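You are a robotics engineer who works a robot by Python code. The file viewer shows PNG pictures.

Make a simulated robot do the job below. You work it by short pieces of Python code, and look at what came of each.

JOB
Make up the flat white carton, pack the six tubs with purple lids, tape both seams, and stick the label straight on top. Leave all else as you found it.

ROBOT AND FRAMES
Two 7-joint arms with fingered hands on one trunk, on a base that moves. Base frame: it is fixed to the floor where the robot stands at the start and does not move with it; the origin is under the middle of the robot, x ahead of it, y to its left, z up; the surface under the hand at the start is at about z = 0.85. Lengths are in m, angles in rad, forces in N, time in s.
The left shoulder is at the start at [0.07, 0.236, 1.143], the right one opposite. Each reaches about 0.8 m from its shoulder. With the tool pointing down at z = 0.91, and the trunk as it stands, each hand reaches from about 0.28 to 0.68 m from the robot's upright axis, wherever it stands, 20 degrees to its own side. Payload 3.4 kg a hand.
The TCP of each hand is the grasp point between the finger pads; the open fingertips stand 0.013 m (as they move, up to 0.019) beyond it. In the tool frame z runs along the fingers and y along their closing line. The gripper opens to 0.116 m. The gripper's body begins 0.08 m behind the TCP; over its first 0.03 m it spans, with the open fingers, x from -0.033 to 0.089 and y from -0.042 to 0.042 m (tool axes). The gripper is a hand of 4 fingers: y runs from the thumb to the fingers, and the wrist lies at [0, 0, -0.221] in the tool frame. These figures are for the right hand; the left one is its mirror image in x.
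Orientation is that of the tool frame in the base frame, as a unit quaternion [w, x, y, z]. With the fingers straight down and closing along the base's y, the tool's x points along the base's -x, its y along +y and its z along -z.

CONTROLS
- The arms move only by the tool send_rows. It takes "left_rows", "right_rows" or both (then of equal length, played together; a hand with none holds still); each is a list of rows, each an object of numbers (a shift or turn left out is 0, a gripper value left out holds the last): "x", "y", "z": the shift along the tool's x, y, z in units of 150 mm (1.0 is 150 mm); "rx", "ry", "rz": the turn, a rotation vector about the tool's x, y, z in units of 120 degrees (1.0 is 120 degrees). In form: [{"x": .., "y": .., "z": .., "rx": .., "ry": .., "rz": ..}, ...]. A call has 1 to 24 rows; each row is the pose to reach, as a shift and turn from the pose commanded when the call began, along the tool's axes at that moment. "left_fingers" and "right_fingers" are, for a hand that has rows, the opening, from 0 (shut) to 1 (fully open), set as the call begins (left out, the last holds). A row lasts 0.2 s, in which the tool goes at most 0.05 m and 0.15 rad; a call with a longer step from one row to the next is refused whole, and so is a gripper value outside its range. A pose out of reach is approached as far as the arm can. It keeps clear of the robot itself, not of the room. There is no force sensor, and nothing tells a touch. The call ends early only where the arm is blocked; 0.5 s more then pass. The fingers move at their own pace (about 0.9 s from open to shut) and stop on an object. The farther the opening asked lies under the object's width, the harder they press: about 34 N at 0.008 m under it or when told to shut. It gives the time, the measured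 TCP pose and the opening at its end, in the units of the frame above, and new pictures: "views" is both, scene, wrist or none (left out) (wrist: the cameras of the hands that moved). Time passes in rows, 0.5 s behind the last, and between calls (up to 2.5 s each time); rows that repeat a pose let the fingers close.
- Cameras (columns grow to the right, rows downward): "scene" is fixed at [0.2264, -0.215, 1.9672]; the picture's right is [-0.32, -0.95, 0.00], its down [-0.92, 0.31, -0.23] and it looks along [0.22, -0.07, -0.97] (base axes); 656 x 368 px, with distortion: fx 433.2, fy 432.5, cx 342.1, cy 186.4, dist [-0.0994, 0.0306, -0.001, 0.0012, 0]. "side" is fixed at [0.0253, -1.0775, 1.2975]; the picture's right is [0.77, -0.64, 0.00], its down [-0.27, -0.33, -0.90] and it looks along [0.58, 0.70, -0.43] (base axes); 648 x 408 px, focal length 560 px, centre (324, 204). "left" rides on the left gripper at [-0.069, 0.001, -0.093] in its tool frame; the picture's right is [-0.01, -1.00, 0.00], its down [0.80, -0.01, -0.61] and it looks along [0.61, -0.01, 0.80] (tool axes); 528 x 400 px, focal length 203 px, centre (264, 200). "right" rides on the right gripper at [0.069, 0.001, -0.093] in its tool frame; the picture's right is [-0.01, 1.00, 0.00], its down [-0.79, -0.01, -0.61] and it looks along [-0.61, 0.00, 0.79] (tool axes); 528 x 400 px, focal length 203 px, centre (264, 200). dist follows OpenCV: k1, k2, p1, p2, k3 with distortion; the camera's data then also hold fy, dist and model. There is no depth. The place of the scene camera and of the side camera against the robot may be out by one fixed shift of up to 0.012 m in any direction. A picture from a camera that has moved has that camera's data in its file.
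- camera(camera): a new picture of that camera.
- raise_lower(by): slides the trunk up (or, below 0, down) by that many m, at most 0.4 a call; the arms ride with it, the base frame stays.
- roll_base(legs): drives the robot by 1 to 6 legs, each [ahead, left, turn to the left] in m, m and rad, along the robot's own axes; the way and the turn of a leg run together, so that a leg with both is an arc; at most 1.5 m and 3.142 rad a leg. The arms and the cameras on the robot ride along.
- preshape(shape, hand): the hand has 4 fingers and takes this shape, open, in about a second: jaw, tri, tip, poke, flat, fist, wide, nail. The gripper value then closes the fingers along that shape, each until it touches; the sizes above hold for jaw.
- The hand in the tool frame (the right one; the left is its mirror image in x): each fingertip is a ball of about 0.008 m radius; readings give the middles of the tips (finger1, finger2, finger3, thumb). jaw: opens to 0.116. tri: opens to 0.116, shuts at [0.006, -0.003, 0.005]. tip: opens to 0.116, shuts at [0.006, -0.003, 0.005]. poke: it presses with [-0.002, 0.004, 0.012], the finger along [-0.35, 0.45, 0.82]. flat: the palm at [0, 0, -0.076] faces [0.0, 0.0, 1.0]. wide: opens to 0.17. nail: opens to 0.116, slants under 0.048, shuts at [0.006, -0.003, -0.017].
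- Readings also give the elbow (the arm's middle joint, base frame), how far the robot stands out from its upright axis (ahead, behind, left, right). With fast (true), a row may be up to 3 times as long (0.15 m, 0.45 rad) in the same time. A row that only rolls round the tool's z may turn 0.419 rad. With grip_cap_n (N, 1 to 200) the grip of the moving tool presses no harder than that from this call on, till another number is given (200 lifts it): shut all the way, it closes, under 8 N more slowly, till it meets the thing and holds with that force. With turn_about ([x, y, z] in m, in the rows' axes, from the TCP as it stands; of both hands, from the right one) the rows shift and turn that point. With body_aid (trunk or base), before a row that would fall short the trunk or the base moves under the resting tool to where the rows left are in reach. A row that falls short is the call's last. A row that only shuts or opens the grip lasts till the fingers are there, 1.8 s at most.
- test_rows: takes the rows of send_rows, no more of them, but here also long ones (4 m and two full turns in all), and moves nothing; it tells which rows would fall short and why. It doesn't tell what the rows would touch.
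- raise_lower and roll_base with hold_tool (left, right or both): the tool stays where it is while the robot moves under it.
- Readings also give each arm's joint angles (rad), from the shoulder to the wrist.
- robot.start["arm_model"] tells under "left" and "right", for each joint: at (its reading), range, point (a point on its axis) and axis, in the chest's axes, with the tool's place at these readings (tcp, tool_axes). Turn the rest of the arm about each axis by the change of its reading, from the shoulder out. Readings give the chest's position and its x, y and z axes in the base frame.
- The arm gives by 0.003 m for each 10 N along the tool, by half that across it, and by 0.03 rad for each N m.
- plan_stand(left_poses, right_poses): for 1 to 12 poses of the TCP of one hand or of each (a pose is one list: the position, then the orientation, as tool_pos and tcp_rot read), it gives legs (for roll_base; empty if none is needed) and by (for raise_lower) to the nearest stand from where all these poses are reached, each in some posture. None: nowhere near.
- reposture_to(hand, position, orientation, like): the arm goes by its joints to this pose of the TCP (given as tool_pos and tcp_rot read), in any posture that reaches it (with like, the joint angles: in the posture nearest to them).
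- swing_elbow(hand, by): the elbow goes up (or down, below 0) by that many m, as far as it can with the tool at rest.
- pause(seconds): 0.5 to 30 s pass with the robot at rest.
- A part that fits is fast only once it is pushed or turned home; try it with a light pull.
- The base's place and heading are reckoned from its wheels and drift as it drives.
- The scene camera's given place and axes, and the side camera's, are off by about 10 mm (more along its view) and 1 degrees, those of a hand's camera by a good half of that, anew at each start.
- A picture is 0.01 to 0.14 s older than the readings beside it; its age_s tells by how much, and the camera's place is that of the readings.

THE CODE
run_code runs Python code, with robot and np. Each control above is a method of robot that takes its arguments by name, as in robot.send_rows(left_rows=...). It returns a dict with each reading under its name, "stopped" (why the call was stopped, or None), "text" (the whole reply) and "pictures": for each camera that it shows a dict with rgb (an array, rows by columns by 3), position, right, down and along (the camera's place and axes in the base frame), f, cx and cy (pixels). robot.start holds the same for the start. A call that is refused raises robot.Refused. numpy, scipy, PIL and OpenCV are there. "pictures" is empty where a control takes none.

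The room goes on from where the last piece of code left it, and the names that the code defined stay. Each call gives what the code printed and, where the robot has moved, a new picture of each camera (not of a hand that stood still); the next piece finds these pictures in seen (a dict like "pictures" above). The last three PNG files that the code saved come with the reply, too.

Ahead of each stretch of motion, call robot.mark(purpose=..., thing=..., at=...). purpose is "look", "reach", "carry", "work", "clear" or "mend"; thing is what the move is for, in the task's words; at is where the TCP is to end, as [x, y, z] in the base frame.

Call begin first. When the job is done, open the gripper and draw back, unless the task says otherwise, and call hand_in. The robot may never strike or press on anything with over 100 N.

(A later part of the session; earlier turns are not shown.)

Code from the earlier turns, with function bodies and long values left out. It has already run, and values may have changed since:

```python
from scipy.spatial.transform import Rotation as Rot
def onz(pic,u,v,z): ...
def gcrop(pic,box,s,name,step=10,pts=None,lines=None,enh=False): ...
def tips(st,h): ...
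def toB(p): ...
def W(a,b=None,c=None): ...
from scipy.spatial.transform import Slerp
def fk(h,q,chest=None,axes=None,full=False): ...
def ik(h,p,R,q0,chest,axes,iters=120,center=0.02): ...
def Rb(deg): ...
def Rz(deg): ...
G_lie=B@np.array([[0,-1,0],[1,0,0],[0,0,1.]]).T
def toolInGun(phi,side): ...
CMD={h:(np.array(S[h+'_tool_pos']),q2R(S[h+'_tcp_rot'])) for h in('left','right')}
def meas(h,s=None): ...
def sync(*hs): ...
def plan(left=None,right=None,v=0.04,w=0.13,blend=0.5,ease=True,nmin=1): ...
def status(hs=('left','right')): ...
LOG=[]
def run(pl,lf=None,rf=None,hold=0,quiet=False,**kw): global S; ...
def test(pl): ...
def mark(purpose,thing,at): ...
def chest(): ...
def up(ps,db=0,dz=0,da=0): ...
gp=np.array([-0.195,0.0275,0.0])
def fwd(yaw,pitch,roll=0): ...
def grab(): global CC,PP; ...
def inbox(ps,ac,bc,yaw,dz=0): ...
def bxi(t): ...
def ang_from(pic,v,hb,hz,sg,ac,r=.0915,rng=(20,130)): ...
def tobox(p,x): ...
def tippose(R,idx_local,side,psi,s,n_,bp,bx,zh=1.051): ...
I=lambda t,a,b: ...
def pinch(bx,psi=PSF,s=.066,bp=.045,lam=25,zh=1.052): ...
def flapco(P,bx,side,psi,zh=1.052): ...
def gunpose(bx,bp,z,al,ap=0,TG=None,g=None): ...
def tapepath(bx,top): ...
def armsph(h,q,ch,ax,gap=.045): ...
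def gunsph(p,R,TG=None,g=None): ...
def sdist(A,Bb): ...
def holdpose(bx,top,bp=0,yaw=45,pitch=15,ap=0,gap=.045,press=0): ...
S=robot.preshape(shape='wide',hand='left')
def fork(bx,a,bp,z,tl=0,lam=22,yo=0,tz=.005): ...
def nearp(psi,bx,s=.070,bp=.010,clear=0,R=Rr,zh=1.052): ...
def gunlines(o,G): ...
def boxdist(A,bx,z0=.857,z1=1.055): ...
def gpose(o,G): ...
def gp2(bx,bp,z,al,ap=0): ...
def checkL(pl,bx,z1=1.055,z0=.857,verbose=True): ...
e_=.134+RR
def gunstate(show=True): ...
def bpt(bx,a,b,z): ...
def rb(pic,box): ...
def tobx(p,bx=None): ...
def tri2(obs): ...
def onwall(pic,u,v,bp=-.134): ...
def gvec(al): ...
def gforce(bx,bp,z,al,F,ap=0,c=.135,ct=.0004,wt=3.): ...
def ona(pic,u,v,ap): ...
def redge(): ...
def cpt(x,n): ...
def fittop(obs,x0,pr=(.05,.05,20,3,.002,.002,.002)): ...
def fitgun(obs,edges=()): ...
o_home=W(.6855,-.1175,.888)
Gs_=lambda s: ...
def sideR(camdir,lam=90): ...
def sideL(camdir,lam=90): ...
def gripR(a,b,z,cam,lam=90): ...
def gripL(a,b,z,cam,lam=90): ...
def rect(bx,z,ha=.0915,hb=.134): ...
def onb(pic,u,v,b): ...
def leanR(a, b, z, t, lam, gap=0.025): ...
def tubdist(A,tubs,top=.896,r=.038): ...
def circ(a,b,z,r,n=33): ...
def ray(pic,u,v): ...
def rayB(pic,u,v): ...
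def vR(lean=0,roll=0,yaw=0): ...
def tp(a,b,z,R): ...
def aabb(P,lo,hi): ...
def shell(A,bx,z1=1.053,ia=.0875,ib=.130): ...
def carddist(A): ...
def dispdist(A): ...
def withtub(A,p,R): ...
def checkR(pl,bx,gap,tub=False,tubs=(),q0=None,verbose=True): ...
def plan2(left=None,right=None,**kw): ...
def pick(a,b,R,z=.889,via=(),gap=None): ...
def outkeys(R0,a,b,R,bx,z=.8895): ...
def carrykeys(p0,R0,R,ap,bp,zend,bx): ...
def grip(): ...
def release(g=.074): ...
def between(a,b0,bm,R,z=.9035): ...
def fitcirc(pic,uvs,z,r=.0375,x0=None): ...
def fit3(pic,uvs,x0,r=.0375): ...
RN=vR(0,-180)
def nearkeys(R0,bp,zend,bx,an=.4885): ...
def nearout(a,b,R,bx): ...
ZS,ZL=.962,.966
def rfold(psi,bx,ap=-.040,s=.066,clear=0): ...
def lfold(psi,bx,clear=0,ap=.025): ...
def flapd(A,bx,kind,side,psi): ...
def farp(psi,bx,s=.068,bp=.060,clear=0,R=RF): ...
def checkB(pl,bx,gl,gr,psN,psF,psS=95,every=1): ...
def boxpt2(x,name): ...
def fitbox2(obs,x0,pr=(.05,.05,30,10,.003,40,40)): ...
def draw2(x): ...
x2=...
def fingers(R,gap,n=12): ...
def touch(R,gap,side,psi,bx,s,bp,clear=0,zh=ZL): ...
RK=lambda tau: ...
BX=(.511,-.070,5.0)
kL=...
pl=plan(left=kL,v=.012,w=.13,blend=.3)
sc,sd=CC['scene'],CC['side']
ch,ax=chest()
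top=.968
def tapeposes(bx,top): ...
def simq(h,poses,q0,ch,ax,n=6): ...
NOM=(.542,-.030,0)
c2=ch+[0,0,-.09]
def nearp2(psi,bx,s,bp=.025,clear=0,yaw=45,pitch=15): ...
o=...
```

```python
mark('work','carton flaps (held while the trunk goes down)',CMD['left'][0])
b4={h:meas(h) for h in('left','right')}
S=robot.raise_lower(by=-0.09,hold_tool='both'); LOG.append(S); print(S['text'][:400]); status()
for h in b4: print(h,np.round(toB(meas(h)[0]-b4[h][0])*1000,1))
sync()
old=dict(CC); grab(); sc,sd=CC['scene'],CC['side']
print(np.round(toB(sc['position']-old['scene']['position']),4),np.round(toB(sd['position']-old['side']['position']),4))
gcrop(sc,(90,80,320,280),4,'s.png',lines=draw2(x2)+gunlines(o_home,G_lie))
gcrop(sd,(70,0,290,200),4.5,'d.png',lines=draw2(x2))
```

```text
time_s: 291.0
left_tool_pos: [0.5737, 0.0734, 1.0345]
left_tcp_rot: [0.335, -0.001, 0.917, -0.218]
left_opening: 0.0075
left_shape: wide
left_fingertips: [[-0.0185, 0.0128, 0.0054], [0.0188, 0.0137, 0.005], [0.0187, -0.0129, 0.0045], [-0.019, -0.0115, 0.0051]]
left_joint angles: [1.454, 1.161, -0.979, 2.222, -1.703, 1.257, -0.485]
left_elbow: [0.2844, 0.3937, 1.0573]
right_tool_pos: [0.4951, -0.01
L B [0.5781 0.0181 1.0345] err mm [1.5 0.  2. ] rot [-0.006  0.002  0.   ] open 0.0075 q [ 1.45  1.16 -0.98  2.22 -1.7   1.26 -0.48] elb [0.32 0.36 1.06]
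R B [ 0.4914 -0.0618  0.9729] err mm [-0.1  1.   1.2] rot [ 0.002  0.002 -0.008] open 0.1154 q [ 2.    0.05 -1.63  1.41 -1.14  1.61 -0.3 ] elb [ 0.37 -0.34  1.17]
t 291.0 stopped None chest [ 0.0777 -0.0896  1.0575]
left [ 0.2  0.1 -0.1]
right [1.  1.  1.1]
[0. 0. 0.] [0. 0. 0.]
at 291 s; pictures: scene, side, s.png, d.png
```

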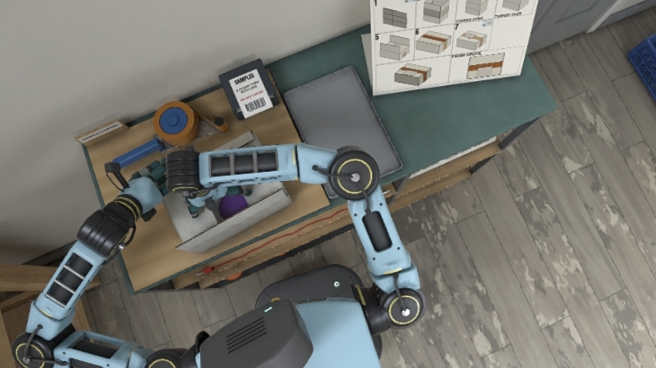

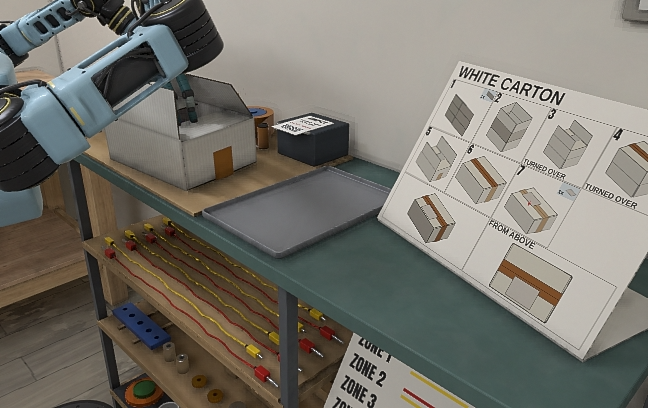

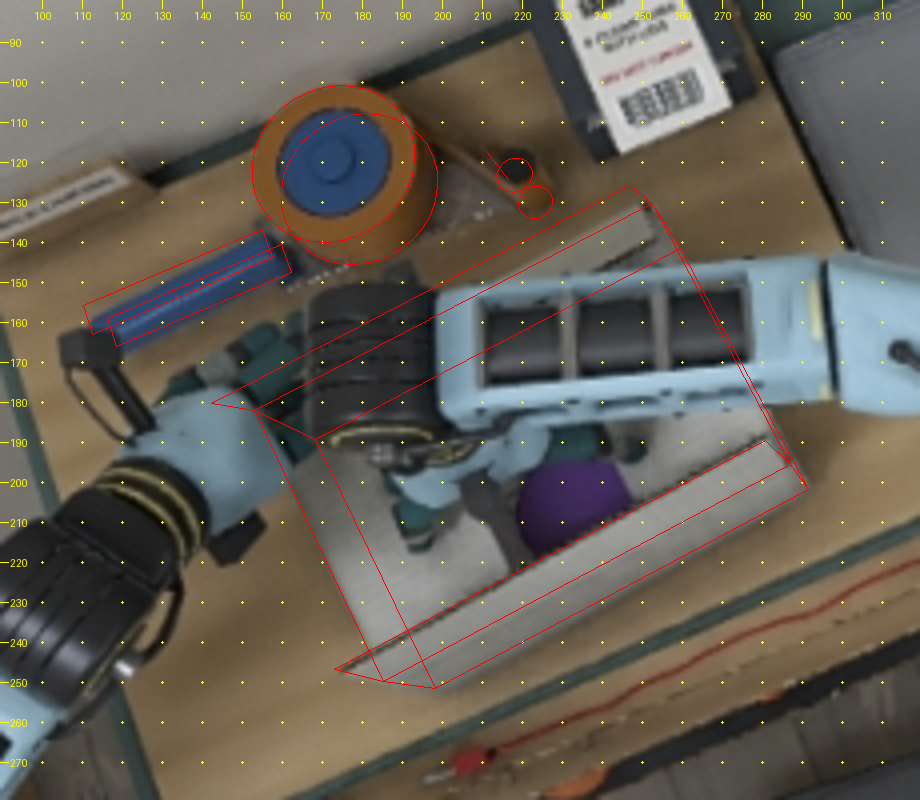

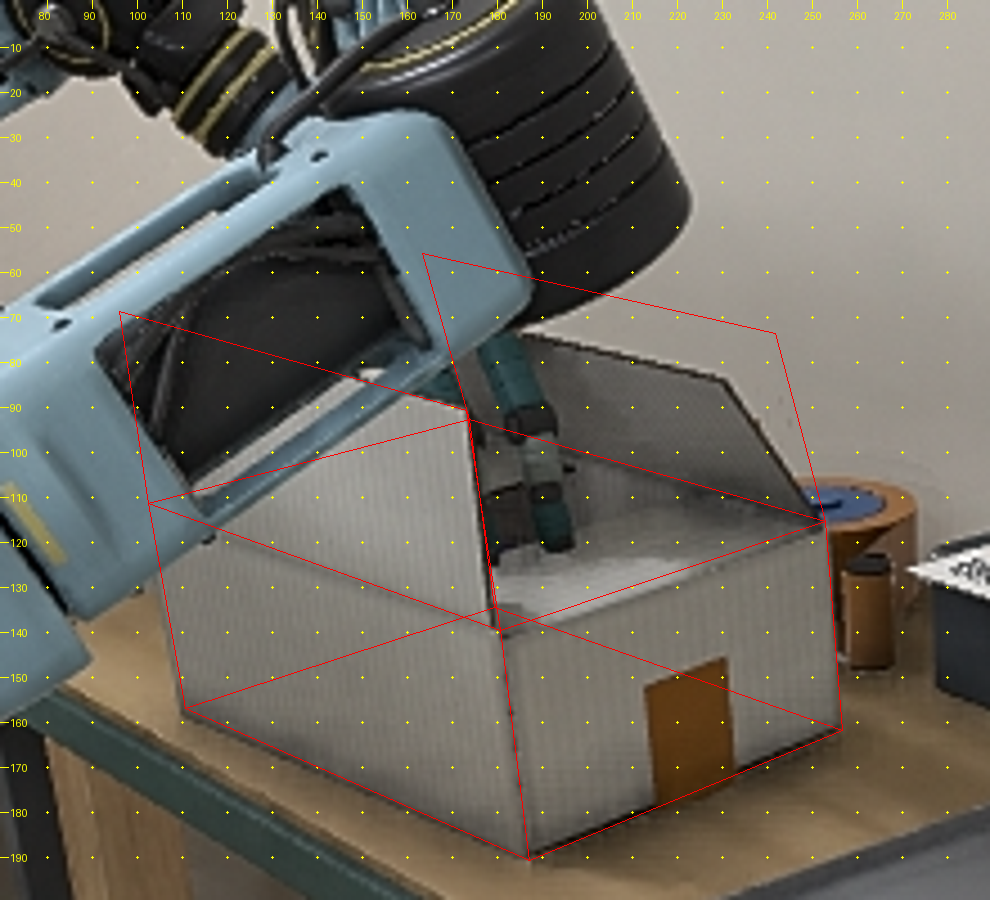

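```python
BX=(.511,-.070,5.0)
kR=[up(CMD['right'],dz=.016,da=-.003),tp(.480,-.092,1.03,RN),tp(.475,-.10,1.10,Rb(-6)@RN)]
plR=plan(right=kR,v=.03)['right']
Lp=[(42,36,.065),(44,34,.065),(47,31,.065),(53,26,.065),(62,20,.065),(72,13,.065),(81,6,.065),(88,0,.065)]
plL=[touch(RK(t),.008,1,p,BX,s,.082,zh=.966) for p,t,s in Lp]+[up(touch(RK(-1),.008,1,90,BX,.065,.082,zh=.9655),dz=-.002)]
plR=plR+[plR[-1]]*(len(plL)-len(plR)); pl={'left':plL,'right':plR}
print([np.round(toB(p),3) for p,_ in [CMD['left']]+plL])
checkB(pl,BX,.008,.116,0,[x[0] for x in Lp]+[90])
r=test(pl)
```

```text
[array([0.578, 0.018, 1.034]), array([0.566, 0.017, 1.041]), array([0.565, 0.017, 1.039]), array([0.563, 0.017, 1.036]), array([0.56 , 0.017, 1.031]), array([0.555, 0.016, 1.022]), array([0.551, 0.016, 1.01 ]), array([0.548, 0.016, 0.998]), array([0.548, 0.016, 0.989]), array([0.547, 0.015, 0.984])]
0 e 0.000 0.000 [ 1.5  1.1 -1.   2.2 -1.7  1.3 -0.5] [ 2.   0.1 -1.6  1.4 -1.1  1.6 -0.3] LR (0.007, 27, 42) Lfar (0.0, 21) Lnear (0.071, 14) Rfar (0.014, 28) Rnear (0.031, 43)
1 e 0.000 0.000 [ 1.5  1.1 -1.   2.2 -1.6  1.3 -0.5] [ 2.1  0.1 -1.6  1.4 -1.1  1.7 -0.3] LR (0.006, 28, 28) Lfar (0.0, 17) Lnear (0.072, 14) Rfar (0.019, 25) Rnear (0.026, 34)
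2 e 0.000 0.000 [ 1.5  1.1 -1.   2.2 -1.6  1.3 -0.5] [ 2.1  0.1 -1.6  1.4 -1.1  1.7 -0.3] LR (0.014, 28, 27) Lfar (0.0, 17) Lnear (0.074, 14) Rfar (0.022, 23) Rnear (0.021, 31)
3 e 0.000 0.000 [ 1.5  1.1 -1.   2.1 -1.5  1.4 -0.5] [ 2.2  0.1 -1.5  1.4 -1.   1.7 -0.3] LR (0.017, 28, 24) Lfar (0.0, 17) Lnear (0.076, 14) Rfar (0.04, 23) Rnear (0.02, 29)
4 e 0.000 0.000 [ 1.5  1.1 -1.   2.1 -1.5  1.4 -0.5] [ 2.2  0.1 -1.5  1.4 -1.   1.8 -0.4] LR (0.026, 28, 23) Lfar (-0.0, 17) Lnear (0.076, 14) Rfar (0.074, 23) Rnear (0.03, 29)
5 e 0.000 0.000 [ 1.5  1.1 -1.   2.  -1.4  1.5 -0.5] [ 2.2  0.1 -1.5  1.4 -1.   1.8 -0.4] LR (0.039, 42, 23) Lfar (-0.0, 17) Lnear (0.079, 14) Rfar (0.099, 23) Rnear (0.04, 29)
6 e 0.000 0.000 [ 1.5  1.  -1.   1.9 -1.3  1.5 -0.5] [ 2.3  0.1 -1.5  1.4 -1.   1.8 -0.4] LR (0.046, 42, 23) Lfar (-0.0, 17) Lnear (0.084, 14) Rfar (0.113, 23) Rnear (0.04, 29)
7 e 0.000 0.000 [ 1.5  1.  -1.1  1.9 -1.3  1.5 -0.5] [ 2.3  0.1 -1.5  1.4 -1.   1.8 -0.4] LR (0.054, 42, 23) Lfar (-0.0, 17) Lnear (0.091, 14) Rfar (0.123, 23) Rnear (0.04, 29)
8 e 0.000 0.000 [ 1.5  1.  -1.1  1.9 -1.2  1.5 -0.5] [ 2.3  0.1 -1.5  1.4 -1.   1.8 -0.4] LR (0.057, 42, 23) Lfar (-0.003, 29) Lnear (0.091, 14) Rfar (0.127, 23) Rnear (0.04, 29)
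9 rows: every row is in reach
left fingertips at the last pose, as now bent (base frame): [[0.559, 0.08, 0.972], [0.522, 0.073, 0.972], [0.526, 0.052, 0.985], [0.564, 0.059, 0.984]]
right fingertips at the last pose, as now bent (base frame): [[0.509, -0.118, 1.1], [0.471, -0.122, 1.097], [0.458, 0.009, 1.097], [0.496, 0.013, 1.1]]
at 291 s; pictures: scene, side
```

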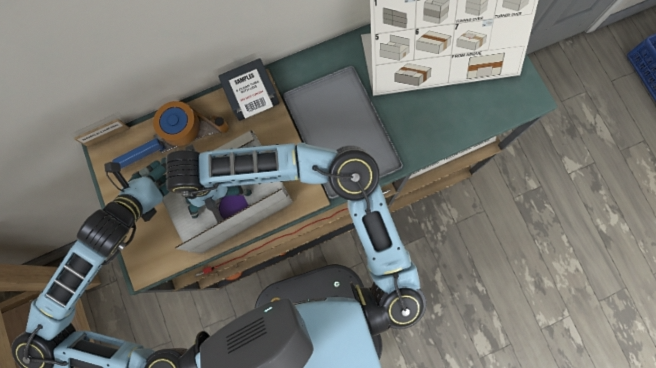

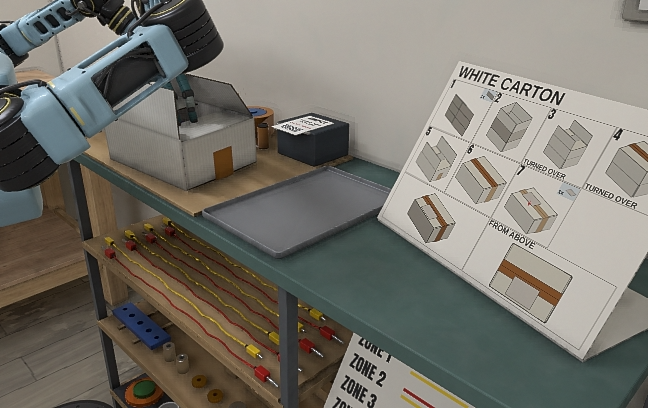

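```python
Lp=[(42,36.5,.053),(44,35,.053),(47,32,.0535),(53,27,.054),(62,20,.0545),(72,13,.055),(81,6,.055),(88,0,.055)]
plL=[touch(RK(t),.008,1,p,BX,s,.083,zh=.966) for p,t,s in Lp]+[up(touch(RK(-1),.008,1,90,BX,.055,.083,zh=.9655),dz=-.002)]
kR=[up(CMD['right'],dz=.014,da=-.005,db=-.004),tp(.479,-.094,1.03,RN),tp(.475,-.10,1.10,Rb(-6)@RN)]
plR=plan(right=kR,v=.03)['right']; plR=plR+[plR[-1]]*(len(plL)-len(plR)); pl={'left':plL,'right':plR}
print([np.round(toB(p),3) for p,_ in [CMD['left']]+plL])
checkB(pl,BX,.008,.116,0,[x[0] for x in Lp]+[90],every=2)
mark('work','far long flap',plL[-1][0])
run(pl)
grab(); sc,sd=CC['scene'],CC['side']
print(np.round([toB(t) for t in tips(S,'left')],4))
gcrop(sc,(120,100,310,265),5,'s.png',lines=draw2(x2))
gcrop(sd,(85,40,275,200),5,'d.png',lines=draw2(x2))
```

```text
[array([0.578, 0.018, 1.034]), array([0.574, 0.019, 1.032]), array([0.573, 0.019, 1.03 ]), array([0.571, 0.019, 1.029]), array([0.568, 0.018, 1.024]), array([0.564, 0.018, 1.017]), array([0.56 , 0.018, 1.007]), array([0.558, 0.017, 0.997]), array([0.557, 0.017, 0.988]), array([0.557, 0.017, 0.984])]
0 e 0.000 0.000 [ 1.5  1.2 -1.   2.2 -1.7  1.3 -0.5] [ 2.   0.1 -1.6  1.4 -1.1  1.6 -0.3] LR (0.011, 28, 42) Lfar (0.0, 20) Lnear (0.074, 14) Rfar (0.017, 28) Rnear (0.029, 43)
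2 e 0.000 0.000 [ 1.5  1.1 -1.   2.2 -1.6  1.3 -0.5] [ 2.1  0.1 -1.6  1.4 -1.1  1.7 -0.3] LR (0.022, 28, 26) Lfar (0.0, 17) Lnear (0.076, 14) Rfar (0.023, 23) Rnear (0.02, 31)
4 e 0.000 0.000 [ 1.5  1.1 -1.   2.  -1.5  1.4 -0.5] [ 2.2  0.2 -1.5  1.4 -1.   1.8 -0.4] LR (0.035, 28, 23) Lfar (-0.0, 17) Lnear (0.083, 14) Rfar (0.074, 23) Rnear (0.03, 29)
6 e 0.000 0.000 [ 1.5  1.  -1.   1.9 -1.3  1.5 -0.5] [ 2.3  0.1 -1.5  1.4 -1.   1.8 -0.4] LR (0.053, 42, 23) Lfar (-0.0, 17) Lnear (0.094, 14) Rfar (0.113, 23) Rnear (0.04, 29)
8 e 0.000 0.000 [ 1.5  1.  -1.1  1.8 -1.3  1.5 -0.5] [ 2.3  0.1 -1.5  1.4 -1.   1.8 -0.4] LR (0.063, 42, 23) Lfar (-0.003, 29) Lnear (0.101, 14) Rfar (0.127, 23) Rnear (0.04, 29)
9 rows
L B [0.5563 0.0194 0.9829] err mm [-0.9  2.  -1.3] rot [ 0.001 -0.001 -0.005] open 0.0076 q [ 1.42  0.98 -1.02  1.83 -1.27  1.56 -0.49] elb [0.36 0.33 1.04]
R B [ 0.4761 -0.1005  1.1042] err mm [ 1.6 -0.5 -0.8] rot [-0.001  0.005  0.004] open 0.1153 q [ 2.21  0.15 -1.47  1.38 -1.06  1.82 -0.35] elb [ 0.34 -0.37  1.22]
t 293.4 stopped None chest [ 0.0777 -0.0905  1.0581]
[[0.5739 0.0292 0.9715]
 [0.5366 0.0253 0.9733]
 [0.5388 0.0045 0.9857]
 [0.5763 0.0085 0.9839]]
at 293 s; pictures: scene, right, left, side, s.png, d.png
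```

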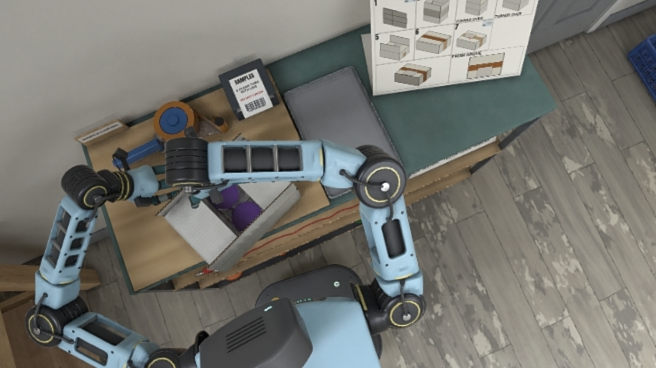

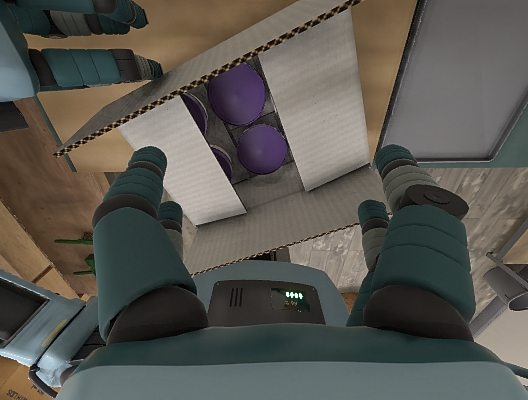

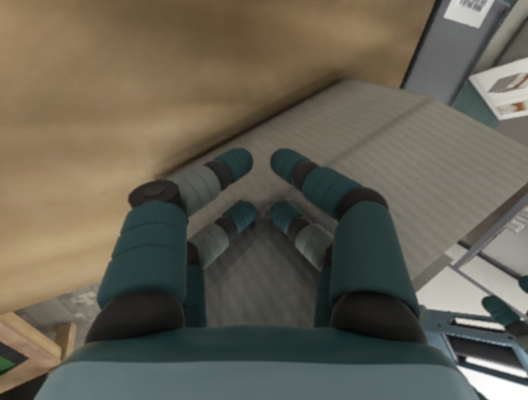

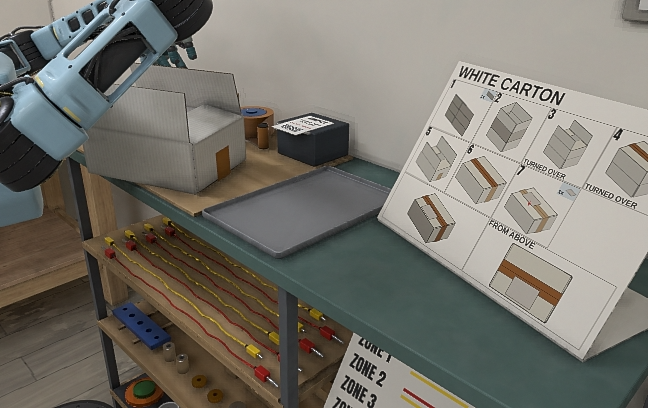

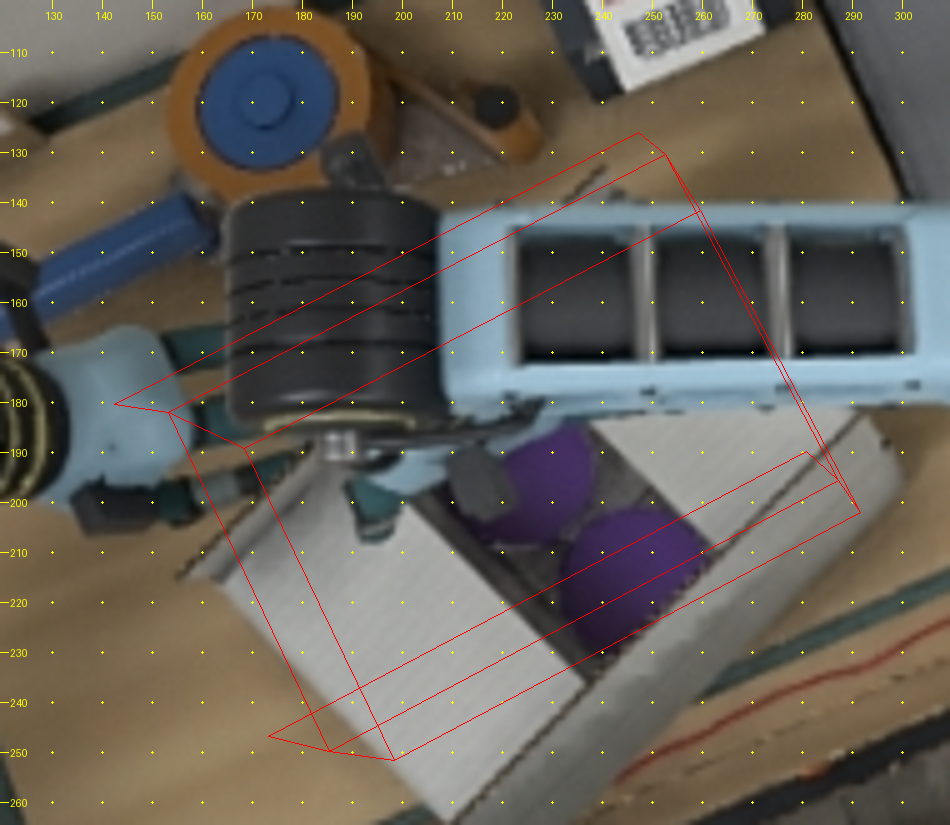

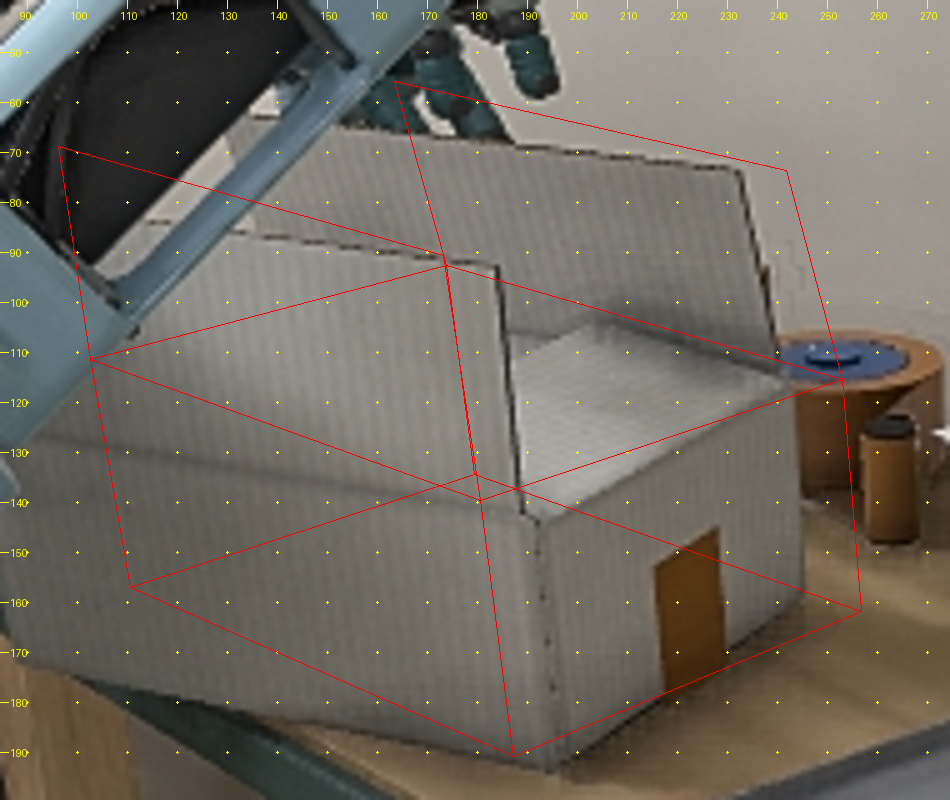

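```python
gcrop(sc,(140,110,320,300),5,'s.png')
gcrop(sd,(60,40,270,210),5,'d.png')
gcrop(CC['right'],(30,0,430,290),2.6,'w.png',step=20)
```

```text
at 293 s; pictures: s.png, d.png, w.png
```

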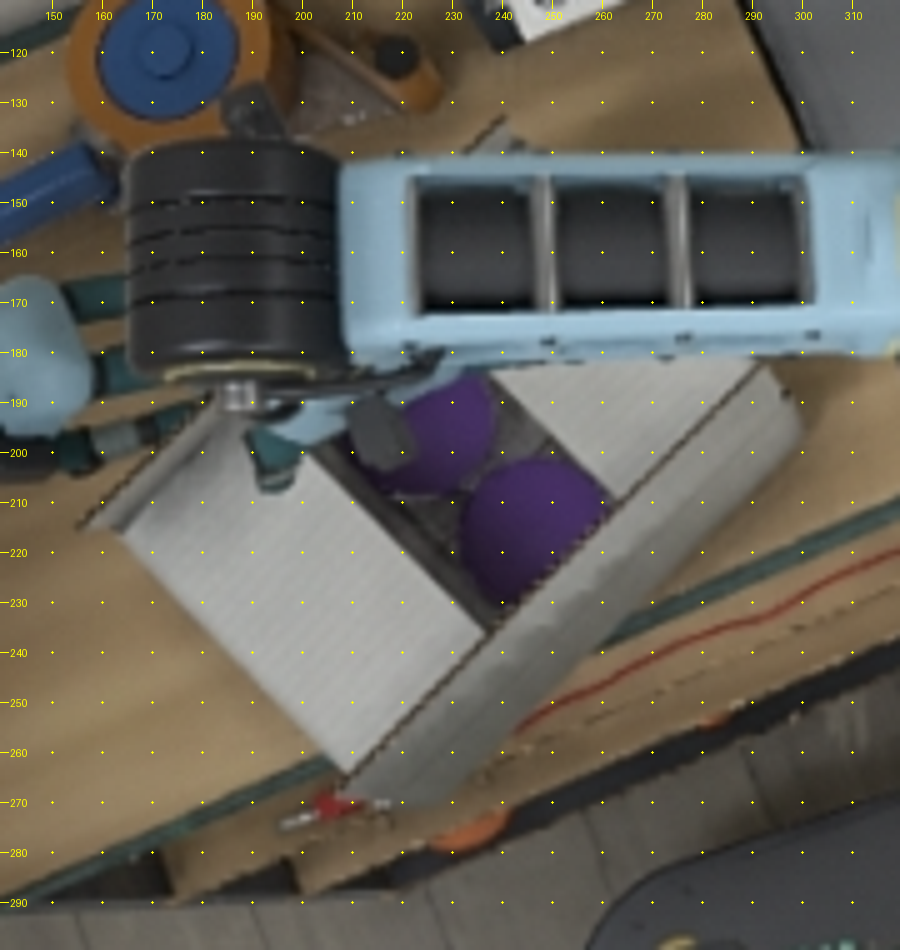

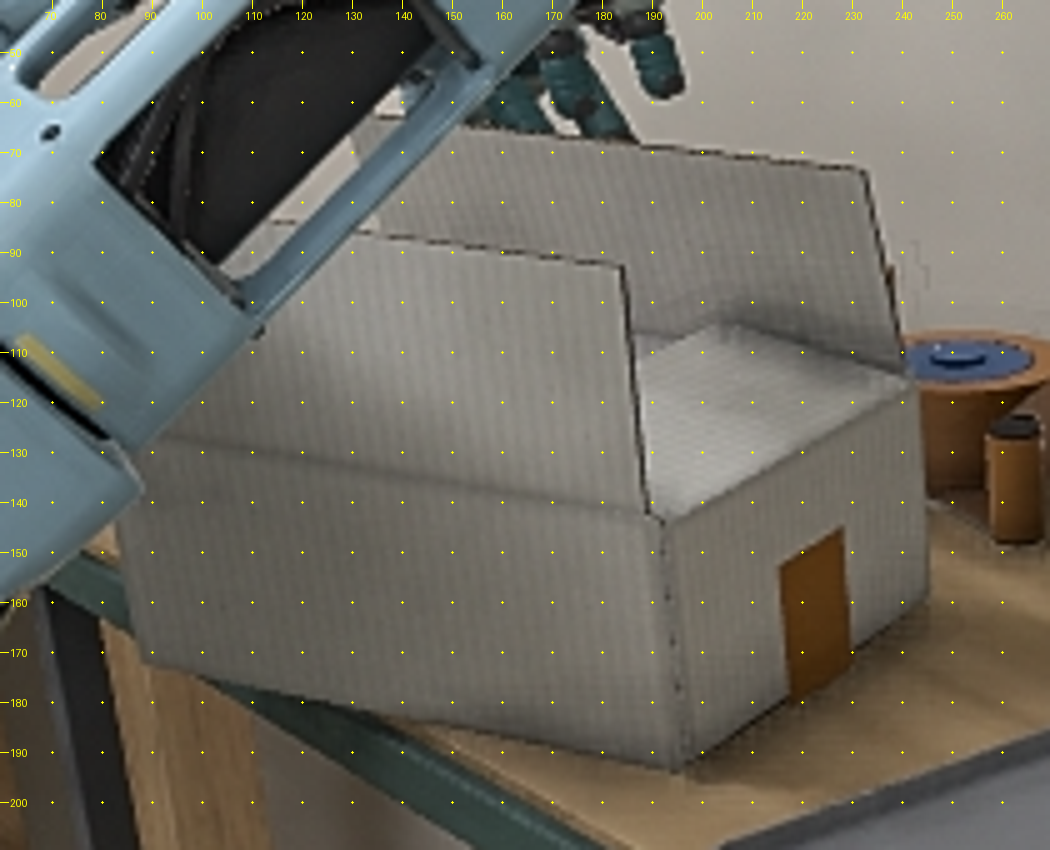

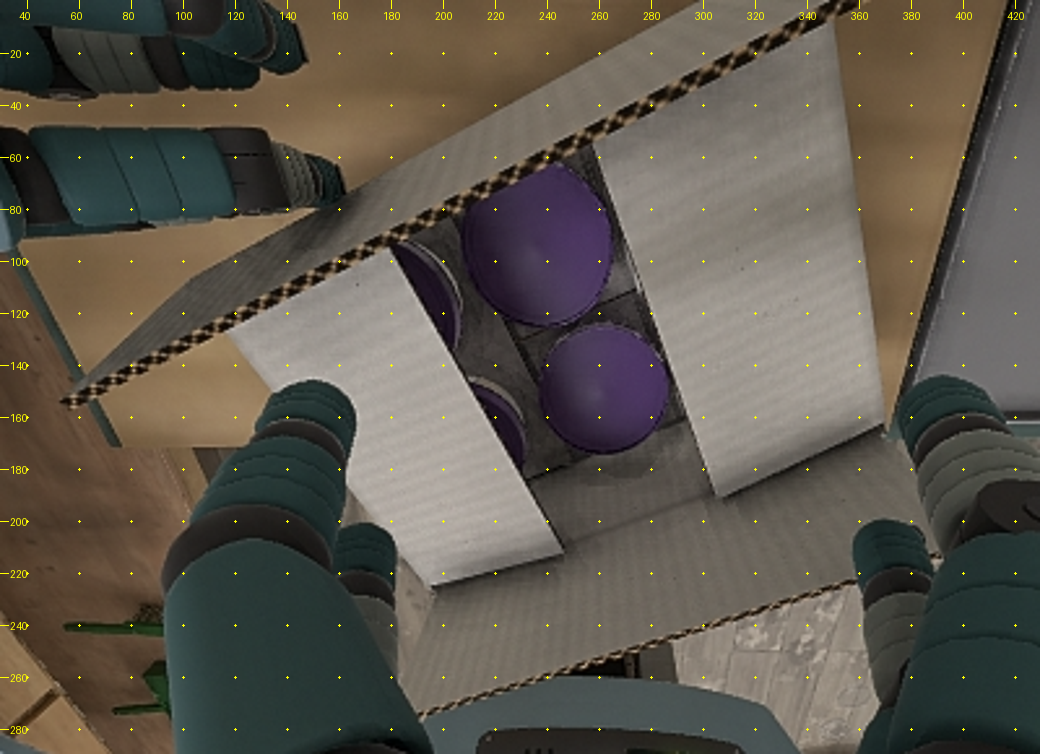

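```python
pr_=CC['right']
x3=fitbox2([(sc,'tFR',240.3,132.7),(sc,'tFL',155,215),(sc,'tNL',207,267.5),(sc,'tNR',292,182.5),(sd,'tNR',184,93),(sd,'tFR',232.5,73.5),(sd,'tFL',129,62.5),(sd,'wNR',196,193.5),(sd,'wFR',245.5,159),(sd,'wNL',88.5,172),(sd,'hNR',191,142),(sc,'wNR',300,196),(pr_,'tFL',54,154)],[.475,-.075,24,-2,.966,0,8])
for n in('hFR','hFL','tFR','tFL','hNR','hNL','wFR','wNR','wNL','wFL'): print(n,np.round(toB(boxpt2(x3,n)),4))
BX=tuple(x3[:3])
def unb(p,x): return toB(Rb(-x[3])@Rz(-x[2])@(p-W(x[0],x[1],x[4]-.105)))+[0,0,x[4]-.105]
# short flap tips
for nm,obs in (('L near',[(sc,237.3,236),(pr_,246,212)]),('R near',[(pr_,305.5,190.5)]),('R far',[(sd,205,104.5)])):
    if len(obs)==2: p,_=tri2(obs); print(nm,np.round(unb(p,x3),4),_)
    else:
        pic,u,v=obs[0]
        for z in(.965,.975,.985): print(nm,z,np.round(unb(onz(pic,u,v,z),x3),4))
print(np.round([unb(t,x3) for t in tips(S,'left')],4))
gcrop(sc,(140,110,320,300),5,'s.png',lines=draw2(x3))
```

```text
[ 0.4715 -0.0791 22.0556 -1.2743  0.9646 -1.5696 13.6307] [ 1.   0.3 -0.2  0.2 -2.3  1.3  0.1  0.   0.2  0.1  0.3  1.   0.1 -0.4  1.3  0.5  0.9  1.6 -1.1 -1.2  1.   0.2  0.4 -0.  -0.4  0.4]
hFR [ 0.6031 -0.1693  0.9665]
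hFL [0.5032 0.0772 0.9665]
tFR [ 0.5788 -0.1738  1.0535]
tFL [0.4827 0.0635 1.0535]
hNR [ 0.4354 -0.2373  0.9625]
hNL [0.3355 0.0093 0.9625]
wFR [ 0.6065 -0.169   0.8636]
wNR [ 0.437  -0.2377  0.8595]
wNL [0.3363 0.0107 0.8595]
wFL [0.5059 0.0794 0.8636]
L near [-0.0782  0.0376  0.9911] [array([ 0.6, -0.3]), array([-1.1,  0.2])]
R near 0.965 [-0.0925 -0.0451  0.9671]
R near 0.975 [-0.0863 -0.0449  0.9769]
R near 0.985 [-0.08   -0.0448  0.9868]
R far 0.965 [ 0.1243 -0.0166  0.9623]
R far 0.975 [ 0.0944 -0.0377  0.9729]
R far 0.985 [ 0.0645 -0.0588  0.9836]
[[0.1381 0.062  0.9685]
 [0.1021 0.0724 0.9711]
 [0.0966 0.0522 0.9836]
 [0.1328 0.0418 0.981 ]]
at 293 s; pictures: s.png
```

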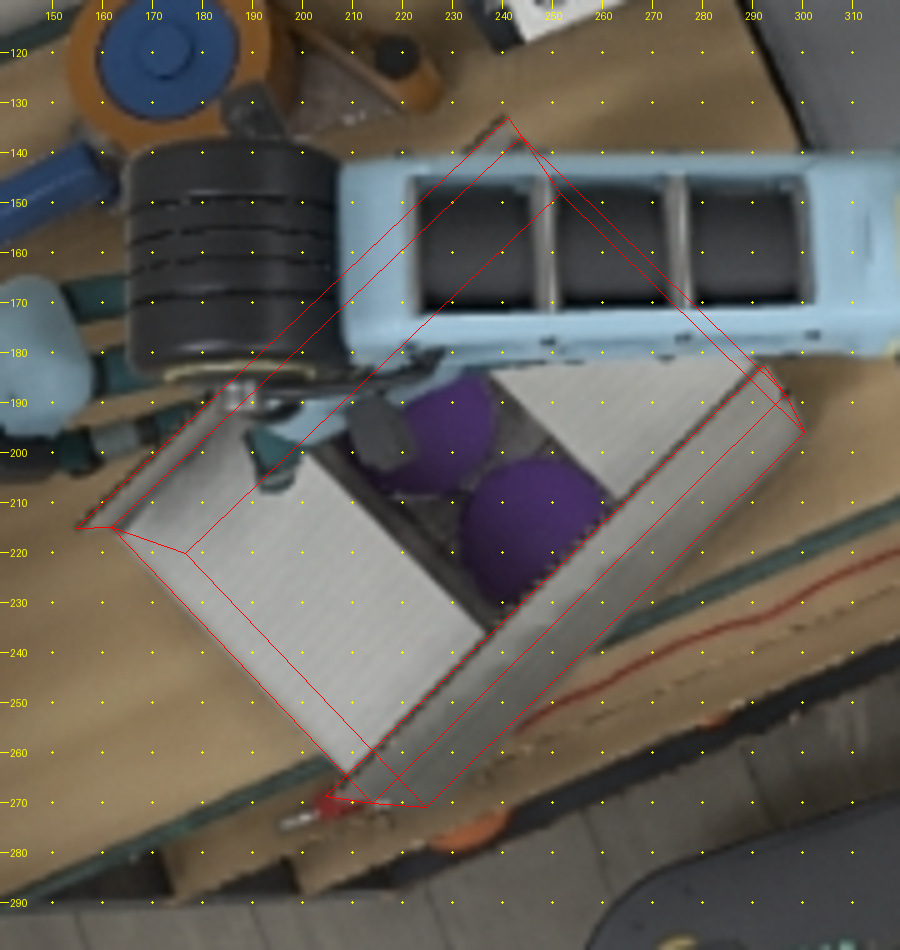

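```python
for pic,nm,pts in((sc,'scene',[(207,267.5),(237,237),(263,211.3),(292,182.5)]),(pr_,'right',[(192,274),(260,253.3),(358,222)]),(sd,'side',[(184,93),(131,85.5)])):
    print(nm,[np.round(tobx(onz(pic,u,v,1.053)),4) for u,v in pts])
print(np.round(tobx(tri2([(sc,292,182.5),(sd,184,93)])[0]),4))
NOM=(.542,-.030,0)
RFK=vR(2,-180)
def forkp(bx,ap,z,bp=0,dyaw=0): 
    p,R=tp(ap,bp,z,Rz(dyaw)@RFK); return inbox((p,R),*bx)
hov=forkp(BX,-.094,1.078)
preL=touch(RK(36),.008,1,4,NOM,.080,.066,.004)
kL=[up(CMD['left'],da=.022,db=.012,dz=.012),(W(.63,.04,1.04),RK(18)),preL]
pl=plan2(left=kL,right=[hov],v=.03,w=.13)
checkB(pl,BX,.008,.116,-2,14)
r=test(pl)
```

```text
scene [array([-0.098 ,  0.1226,  1.053 ]), array([-0.0967,  0.0348,  1.053 ]), array([-0.0966, -0.0412,  1.053 ]), array([-0.0962, -0.1279,  1.053 ])]
right [array([-0.0972,  0.1068,  1.053 ]), array([-0.0969,  0.0225,  1.053 ]), array([-0.0946, -0.0807,  1.053 ])]
side [array([-0.0977, -0.1288,  1.053 ]), array([-0.0966, -0.0132,  1.053 ])]
[-0.0962 -0.1278  1.0526]
0 e 0.000 0.000 [ 1.4  0.9 -1.   1.7 -1.3  1.6 -0.5] [ 2.2  0.2 -1.5  1.4 -1.   1.8 -0.4] LR (0.083, 42, 23) Lfar (0.016, 23) Lnear (0.159, 1) Rfar (0.055, 23) Rnear (0.043, 29)
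1 e 0.000 0.000 [ 1.5  0.9 -1.   1.7 -1.3  1.6 -0.6] [ 2.2  0.2 -1.4  1.5 -1.   1.8 -0.4] LR (0.119, 28, 23) Lfar (0.042, 23) Lnear (0.158, 1) Rfar (0.074, 23) Rnear (0.029, 29)
2 e 0.000 0.000 [ 1.5  0.9 -1.   1.7 -1.4  1.6 -0.7] [ 2.2  0.3 -1.4  1.6 -1.   1.8 -0.4] LR (0.156, 28, 23) Lfar (0.062, 28) Lnear (0.158, 1) Rfar (0.097, 23) Rnear (0.02, 29)
3 e 0.000 0.000 [ 1.5  0.9 -1.   1.7 -1.4  1.5 -0.8] [ 2.2  0.3 -1.4  1.7 -0.9  1.8 -0.5] LR (0.171, 42, 15) Lfar (0.077, 28) Lnear (0.158, 1) Rfar (0.123, 23) Rnear (0.015, 35)
4 e 0.000 0.000 [ 1.5  0.9 -1.   1.7 -1.5  1.4 -0.8] [ 2.2  0.3 -1.4  1.7 -0.9  1.8 -0.5] LR (0.178, 42, 15) Lfar (0.086, 28) Lnear (0.159, 1) Rfar (0.135, 23) Rnear (0.019, 17)
5 e 0.000 0.000 [ 1.5  1.  -1.   1.7 -1.5  1.4 -0.9] [ 2.2  0.3 -1.4  1.7 -0.9  1.8 -0.5] LR (0.179, 42, 15) Lfar (0.095, 28) Lnear (0.16, 1) Rfar (0.135, 23) Rnear (0.019, 17)
6 e 0.000 0.000 [ 1.5  1.  -1.   1.7 -1.6  1.3 -0.9] [ 2.2  0.3 -1.4  1.7 -0.9  1.8 -0.5] LR (0.179, 11, 15) Lfar (0.098, 28) Lnear (0.16, 0) Rfar (0.135, 23) Rnear (0.019, 17)
7 rows: every row is in reach
left fingertips at the last pose, as now bent (base frame): [[0.674, 0.11, 1.069], [0.644, 0.106, 1.047], [0.639, 0.084, 1.056], [0.669, 0.087, 1.079]]
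right fingertips at the last pose, as now bent (base frame): [[0.443, -0.127, 1.077], [0.409, -0.145, 1.077], [0.347, -0.028, 1.076], [0.381, -0.011, 1.077]]
at 293 s; pictures: scene, side
```

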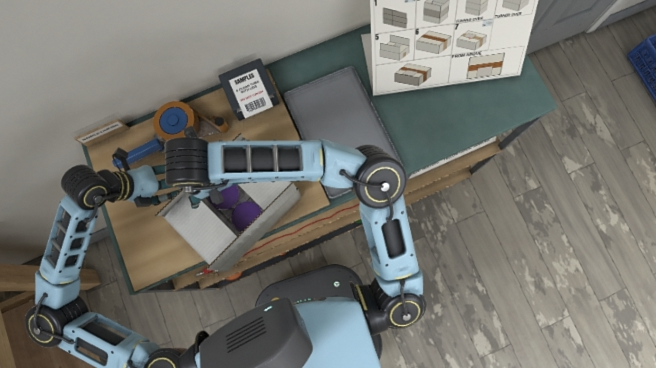

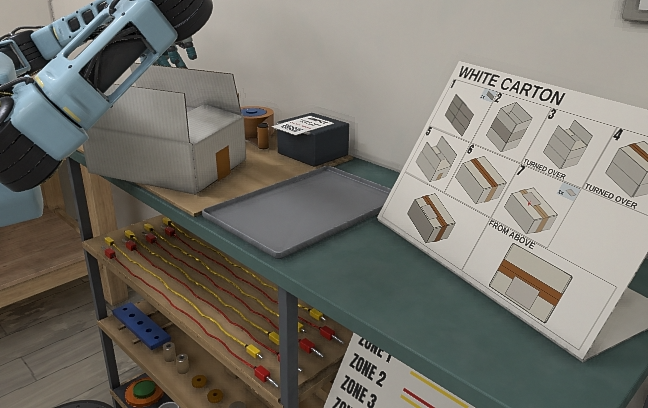

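```python
RFK=vR(0,-180)
hov=forkp(BX,-.0962,1.074)
pl=plan2(left=kL,right=[up(hov,dz=.015,da=.012),hov],v=.03,w=.13)
mark('mend','carton (draw it back from the edge by its near flap)',hov[0])
run(pl)
grab(); sc,sd,pr_=CC['scene'],CC['side'],CC['right']
print(np.round([tobx(t) for t in tips(S,'right')],4))
gcrop(pr_,(0,0,528,400),2,'w.png',step=40,lines=[[bpt(BX,-.0965,b,1.0526) for b in(-.128,0,.128)]])
gcrop(sc,(140,110,320,300),5,'s.png',lines=draw2(x3))
```

```text
7 rows
L B [0.6609 0.0359 1.0663] err mm [-0.2 -0.1 -0.8] rot [ 0.005 -0.006 -0.002] open 0.0074 q [ 1.5   0.96 -0.95  1.76 -1.6   1.34 -0.86] elb [0.36 0.33 1.06]
R B [ 0.3832 -0.1169  1.0786] err mm [ 0.8 -1.6 -0.4] rot [-0.002 -0.     0.008] open 0.1153 q [ 2.22  0.3  -1.41  1.74 -0.89  1.77 -0.49] elb [ 0.33 -0.41  1.22]
t 295.2 stopped None chest [ 0.0785 -0.0912  1.0545]
[[-0.076  -0.0676  1.0746]
 [-0.1146 -0.0676  1.074 ]
 [-0.1153  0.064   1.0731]
 [-0.0775  0.0648  1.0734]]
at 295 s; pictures: scene, right, left, side, w.png, s.png
```

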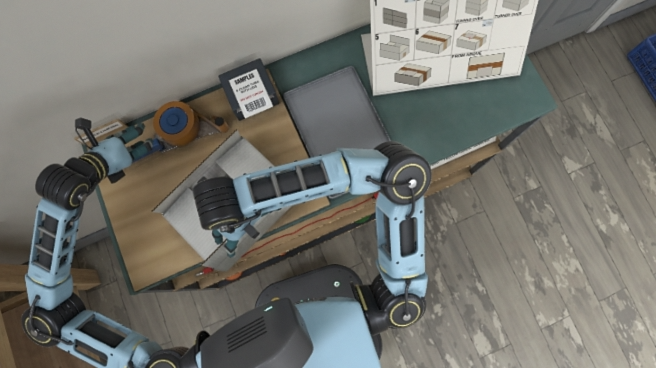

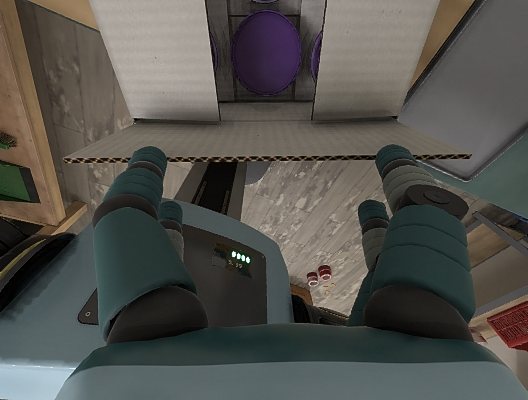

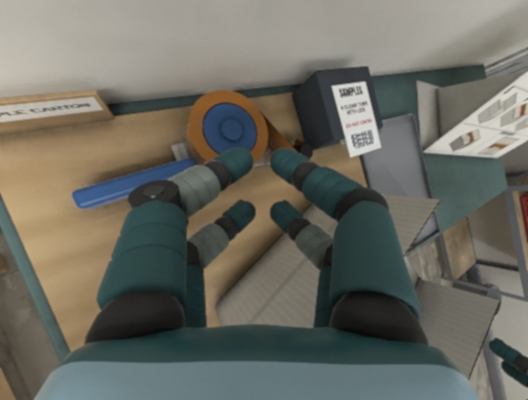

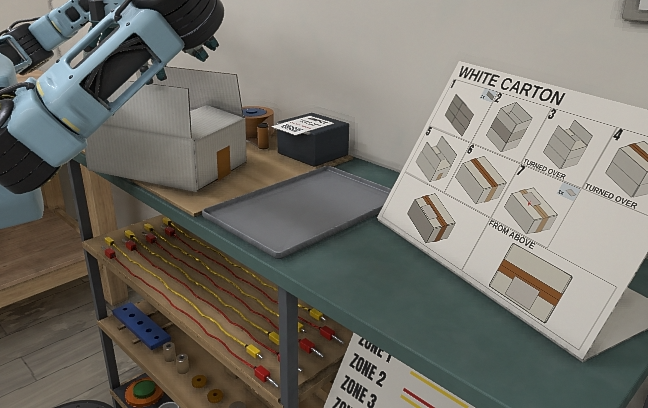

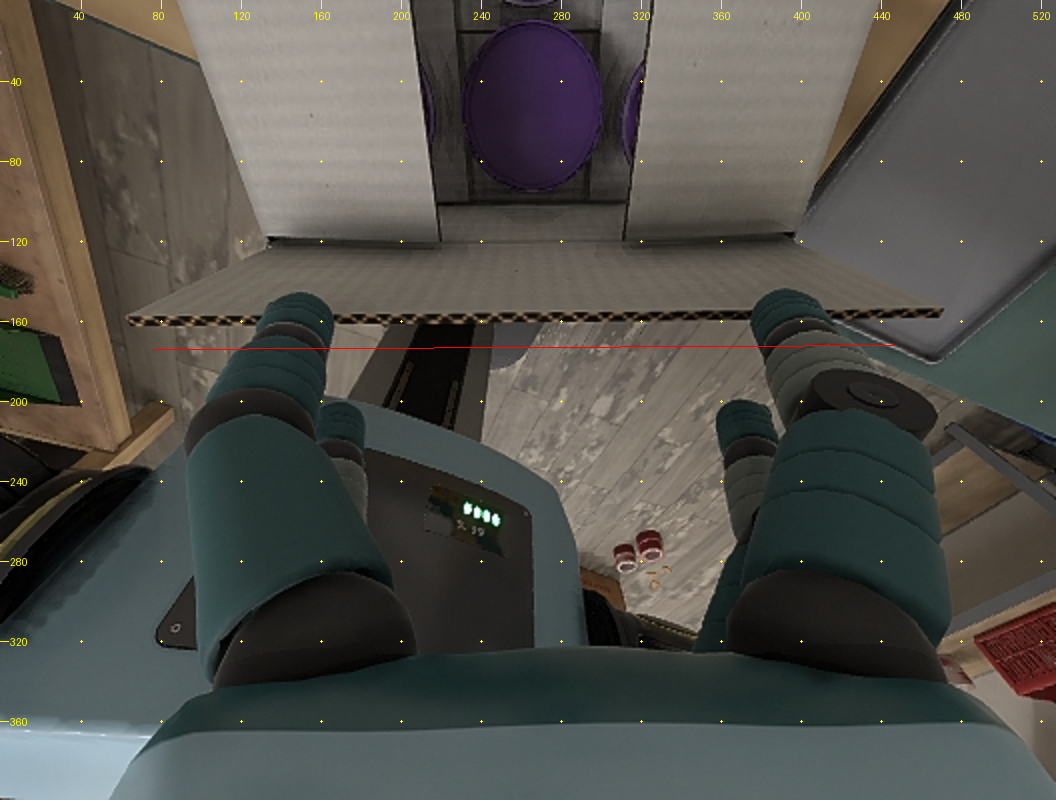

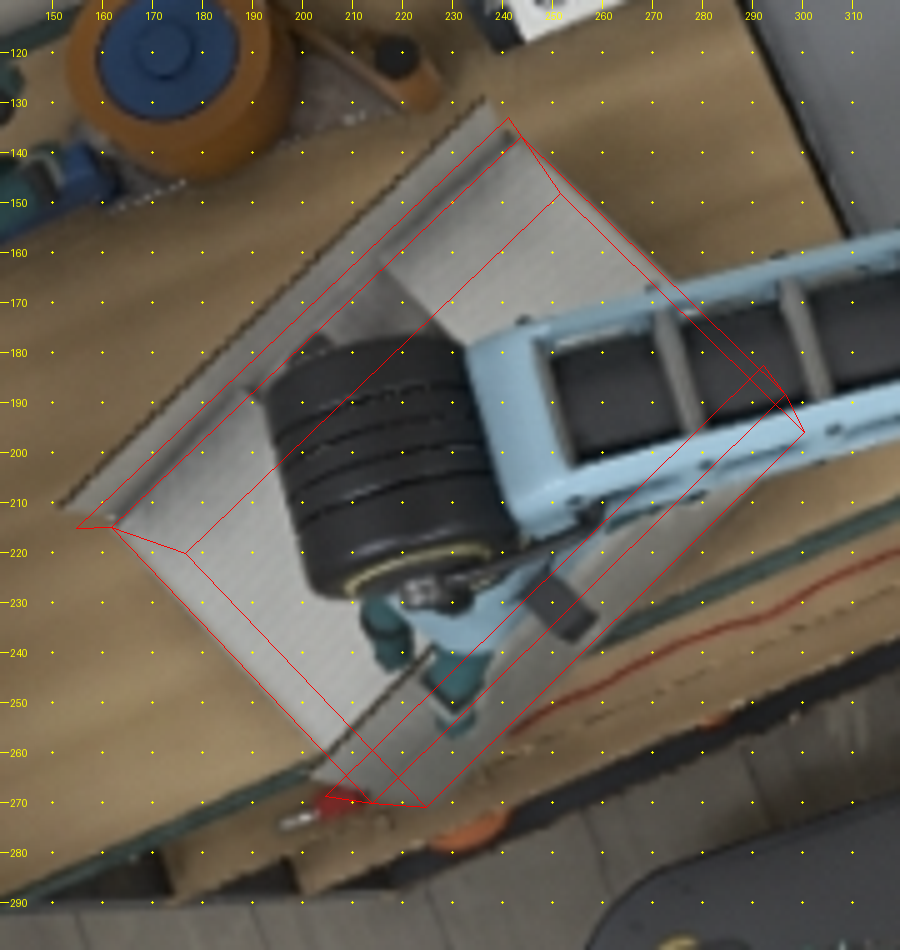

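```python
for z in(1.053,1.056,1.059): 
    A_,B_=tobx(onz(pr_,64,160,z)),tobx(onz(pr_,470,156,z)); print(z,np.round(A_,4),np.round(B_,4),np.linalg.norm(A_-B_))
print([np.round(tobx(onz(sc,u,v,1.057)),4) for u,v in((202,264.5),(226,239.5))])
for u,v in((219,120),(311,119.5)): print(np.round(ona(pr_,u,v,-.083),4))
```

```text
1.053 [-0.0858  0.1297  1.053 ] [-0.0841 -0.136   1.053 ] 0.26575102023529856
1.056 [-0.0843  0.1266  1.056 ] [-0.0827 -0.1326  1.056 ] 0.2592432910381615
1.059 [-0.0829  0.1234  1.059 ] [-0.0813 -0.1293  1.059 ] 0.2527355618410249
[array([-0.0869,  0.1251,  1.057 ]), array([-0.085 ,  0.0543,  1.057 ])]
[-0.083   0.0418  0.9735]
[-0.083  -0.0467  0.9726]
at 295 s; pictures: none, as the robot has not moved
```

```python
rowsR=[forkp(BX,a,z,-.001) for a,z in((-.089,1.071),(-.0855,1.063),(-.0855,1.045),(-.086,1.02),(-.0865,.998),(-.087,.984),(-.087,.976))]
run({'right':rowsR})
grab(); sc,sd,pr_=CC['scene'],CC['side'],CC['right']
print(np.round([tobx(t) for t in tips(S,'right')],4)); print(np.round(S['right_fingertips'],4))
gcrop(sd,(60,40,270,210),5,'d.png',lines=draw2(x3))
gcrop(sc,(140,110,320,300),5,'s.png',lines=draw2(x3))
```

```text
7 rows
R B [ 0.3911 -0.1123  0.9815] err mm [-0.1  0.4  0.5] rot [ 0.002 -0.002  0.008] open 0.1152 q [ 2.09  0.33 -1.55  1.94 -1.05  1.57 -0.44] elb [ 0.35 -0.41  1.19]
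t 297.2 stopped None chest [ 0.0768 -0.0913  1.0561]
[[-0.0675 -0.0672  0.977 ]
 [-0.1055 -0.0663  0.9767]
 [-0.1062  0.0653  0.9762]
 [-0.0684  0.0661  0.9765]]
[[ 0.0189  0.0668  0.0044]
 [-0.0191  0.0656  0.0047]
 [-0.0188 -0.066   0.0054]
 [ 0.019  -0.0665  0.0051]]
at 297 s; pictures: scene, right, side, d.png, s.png
```

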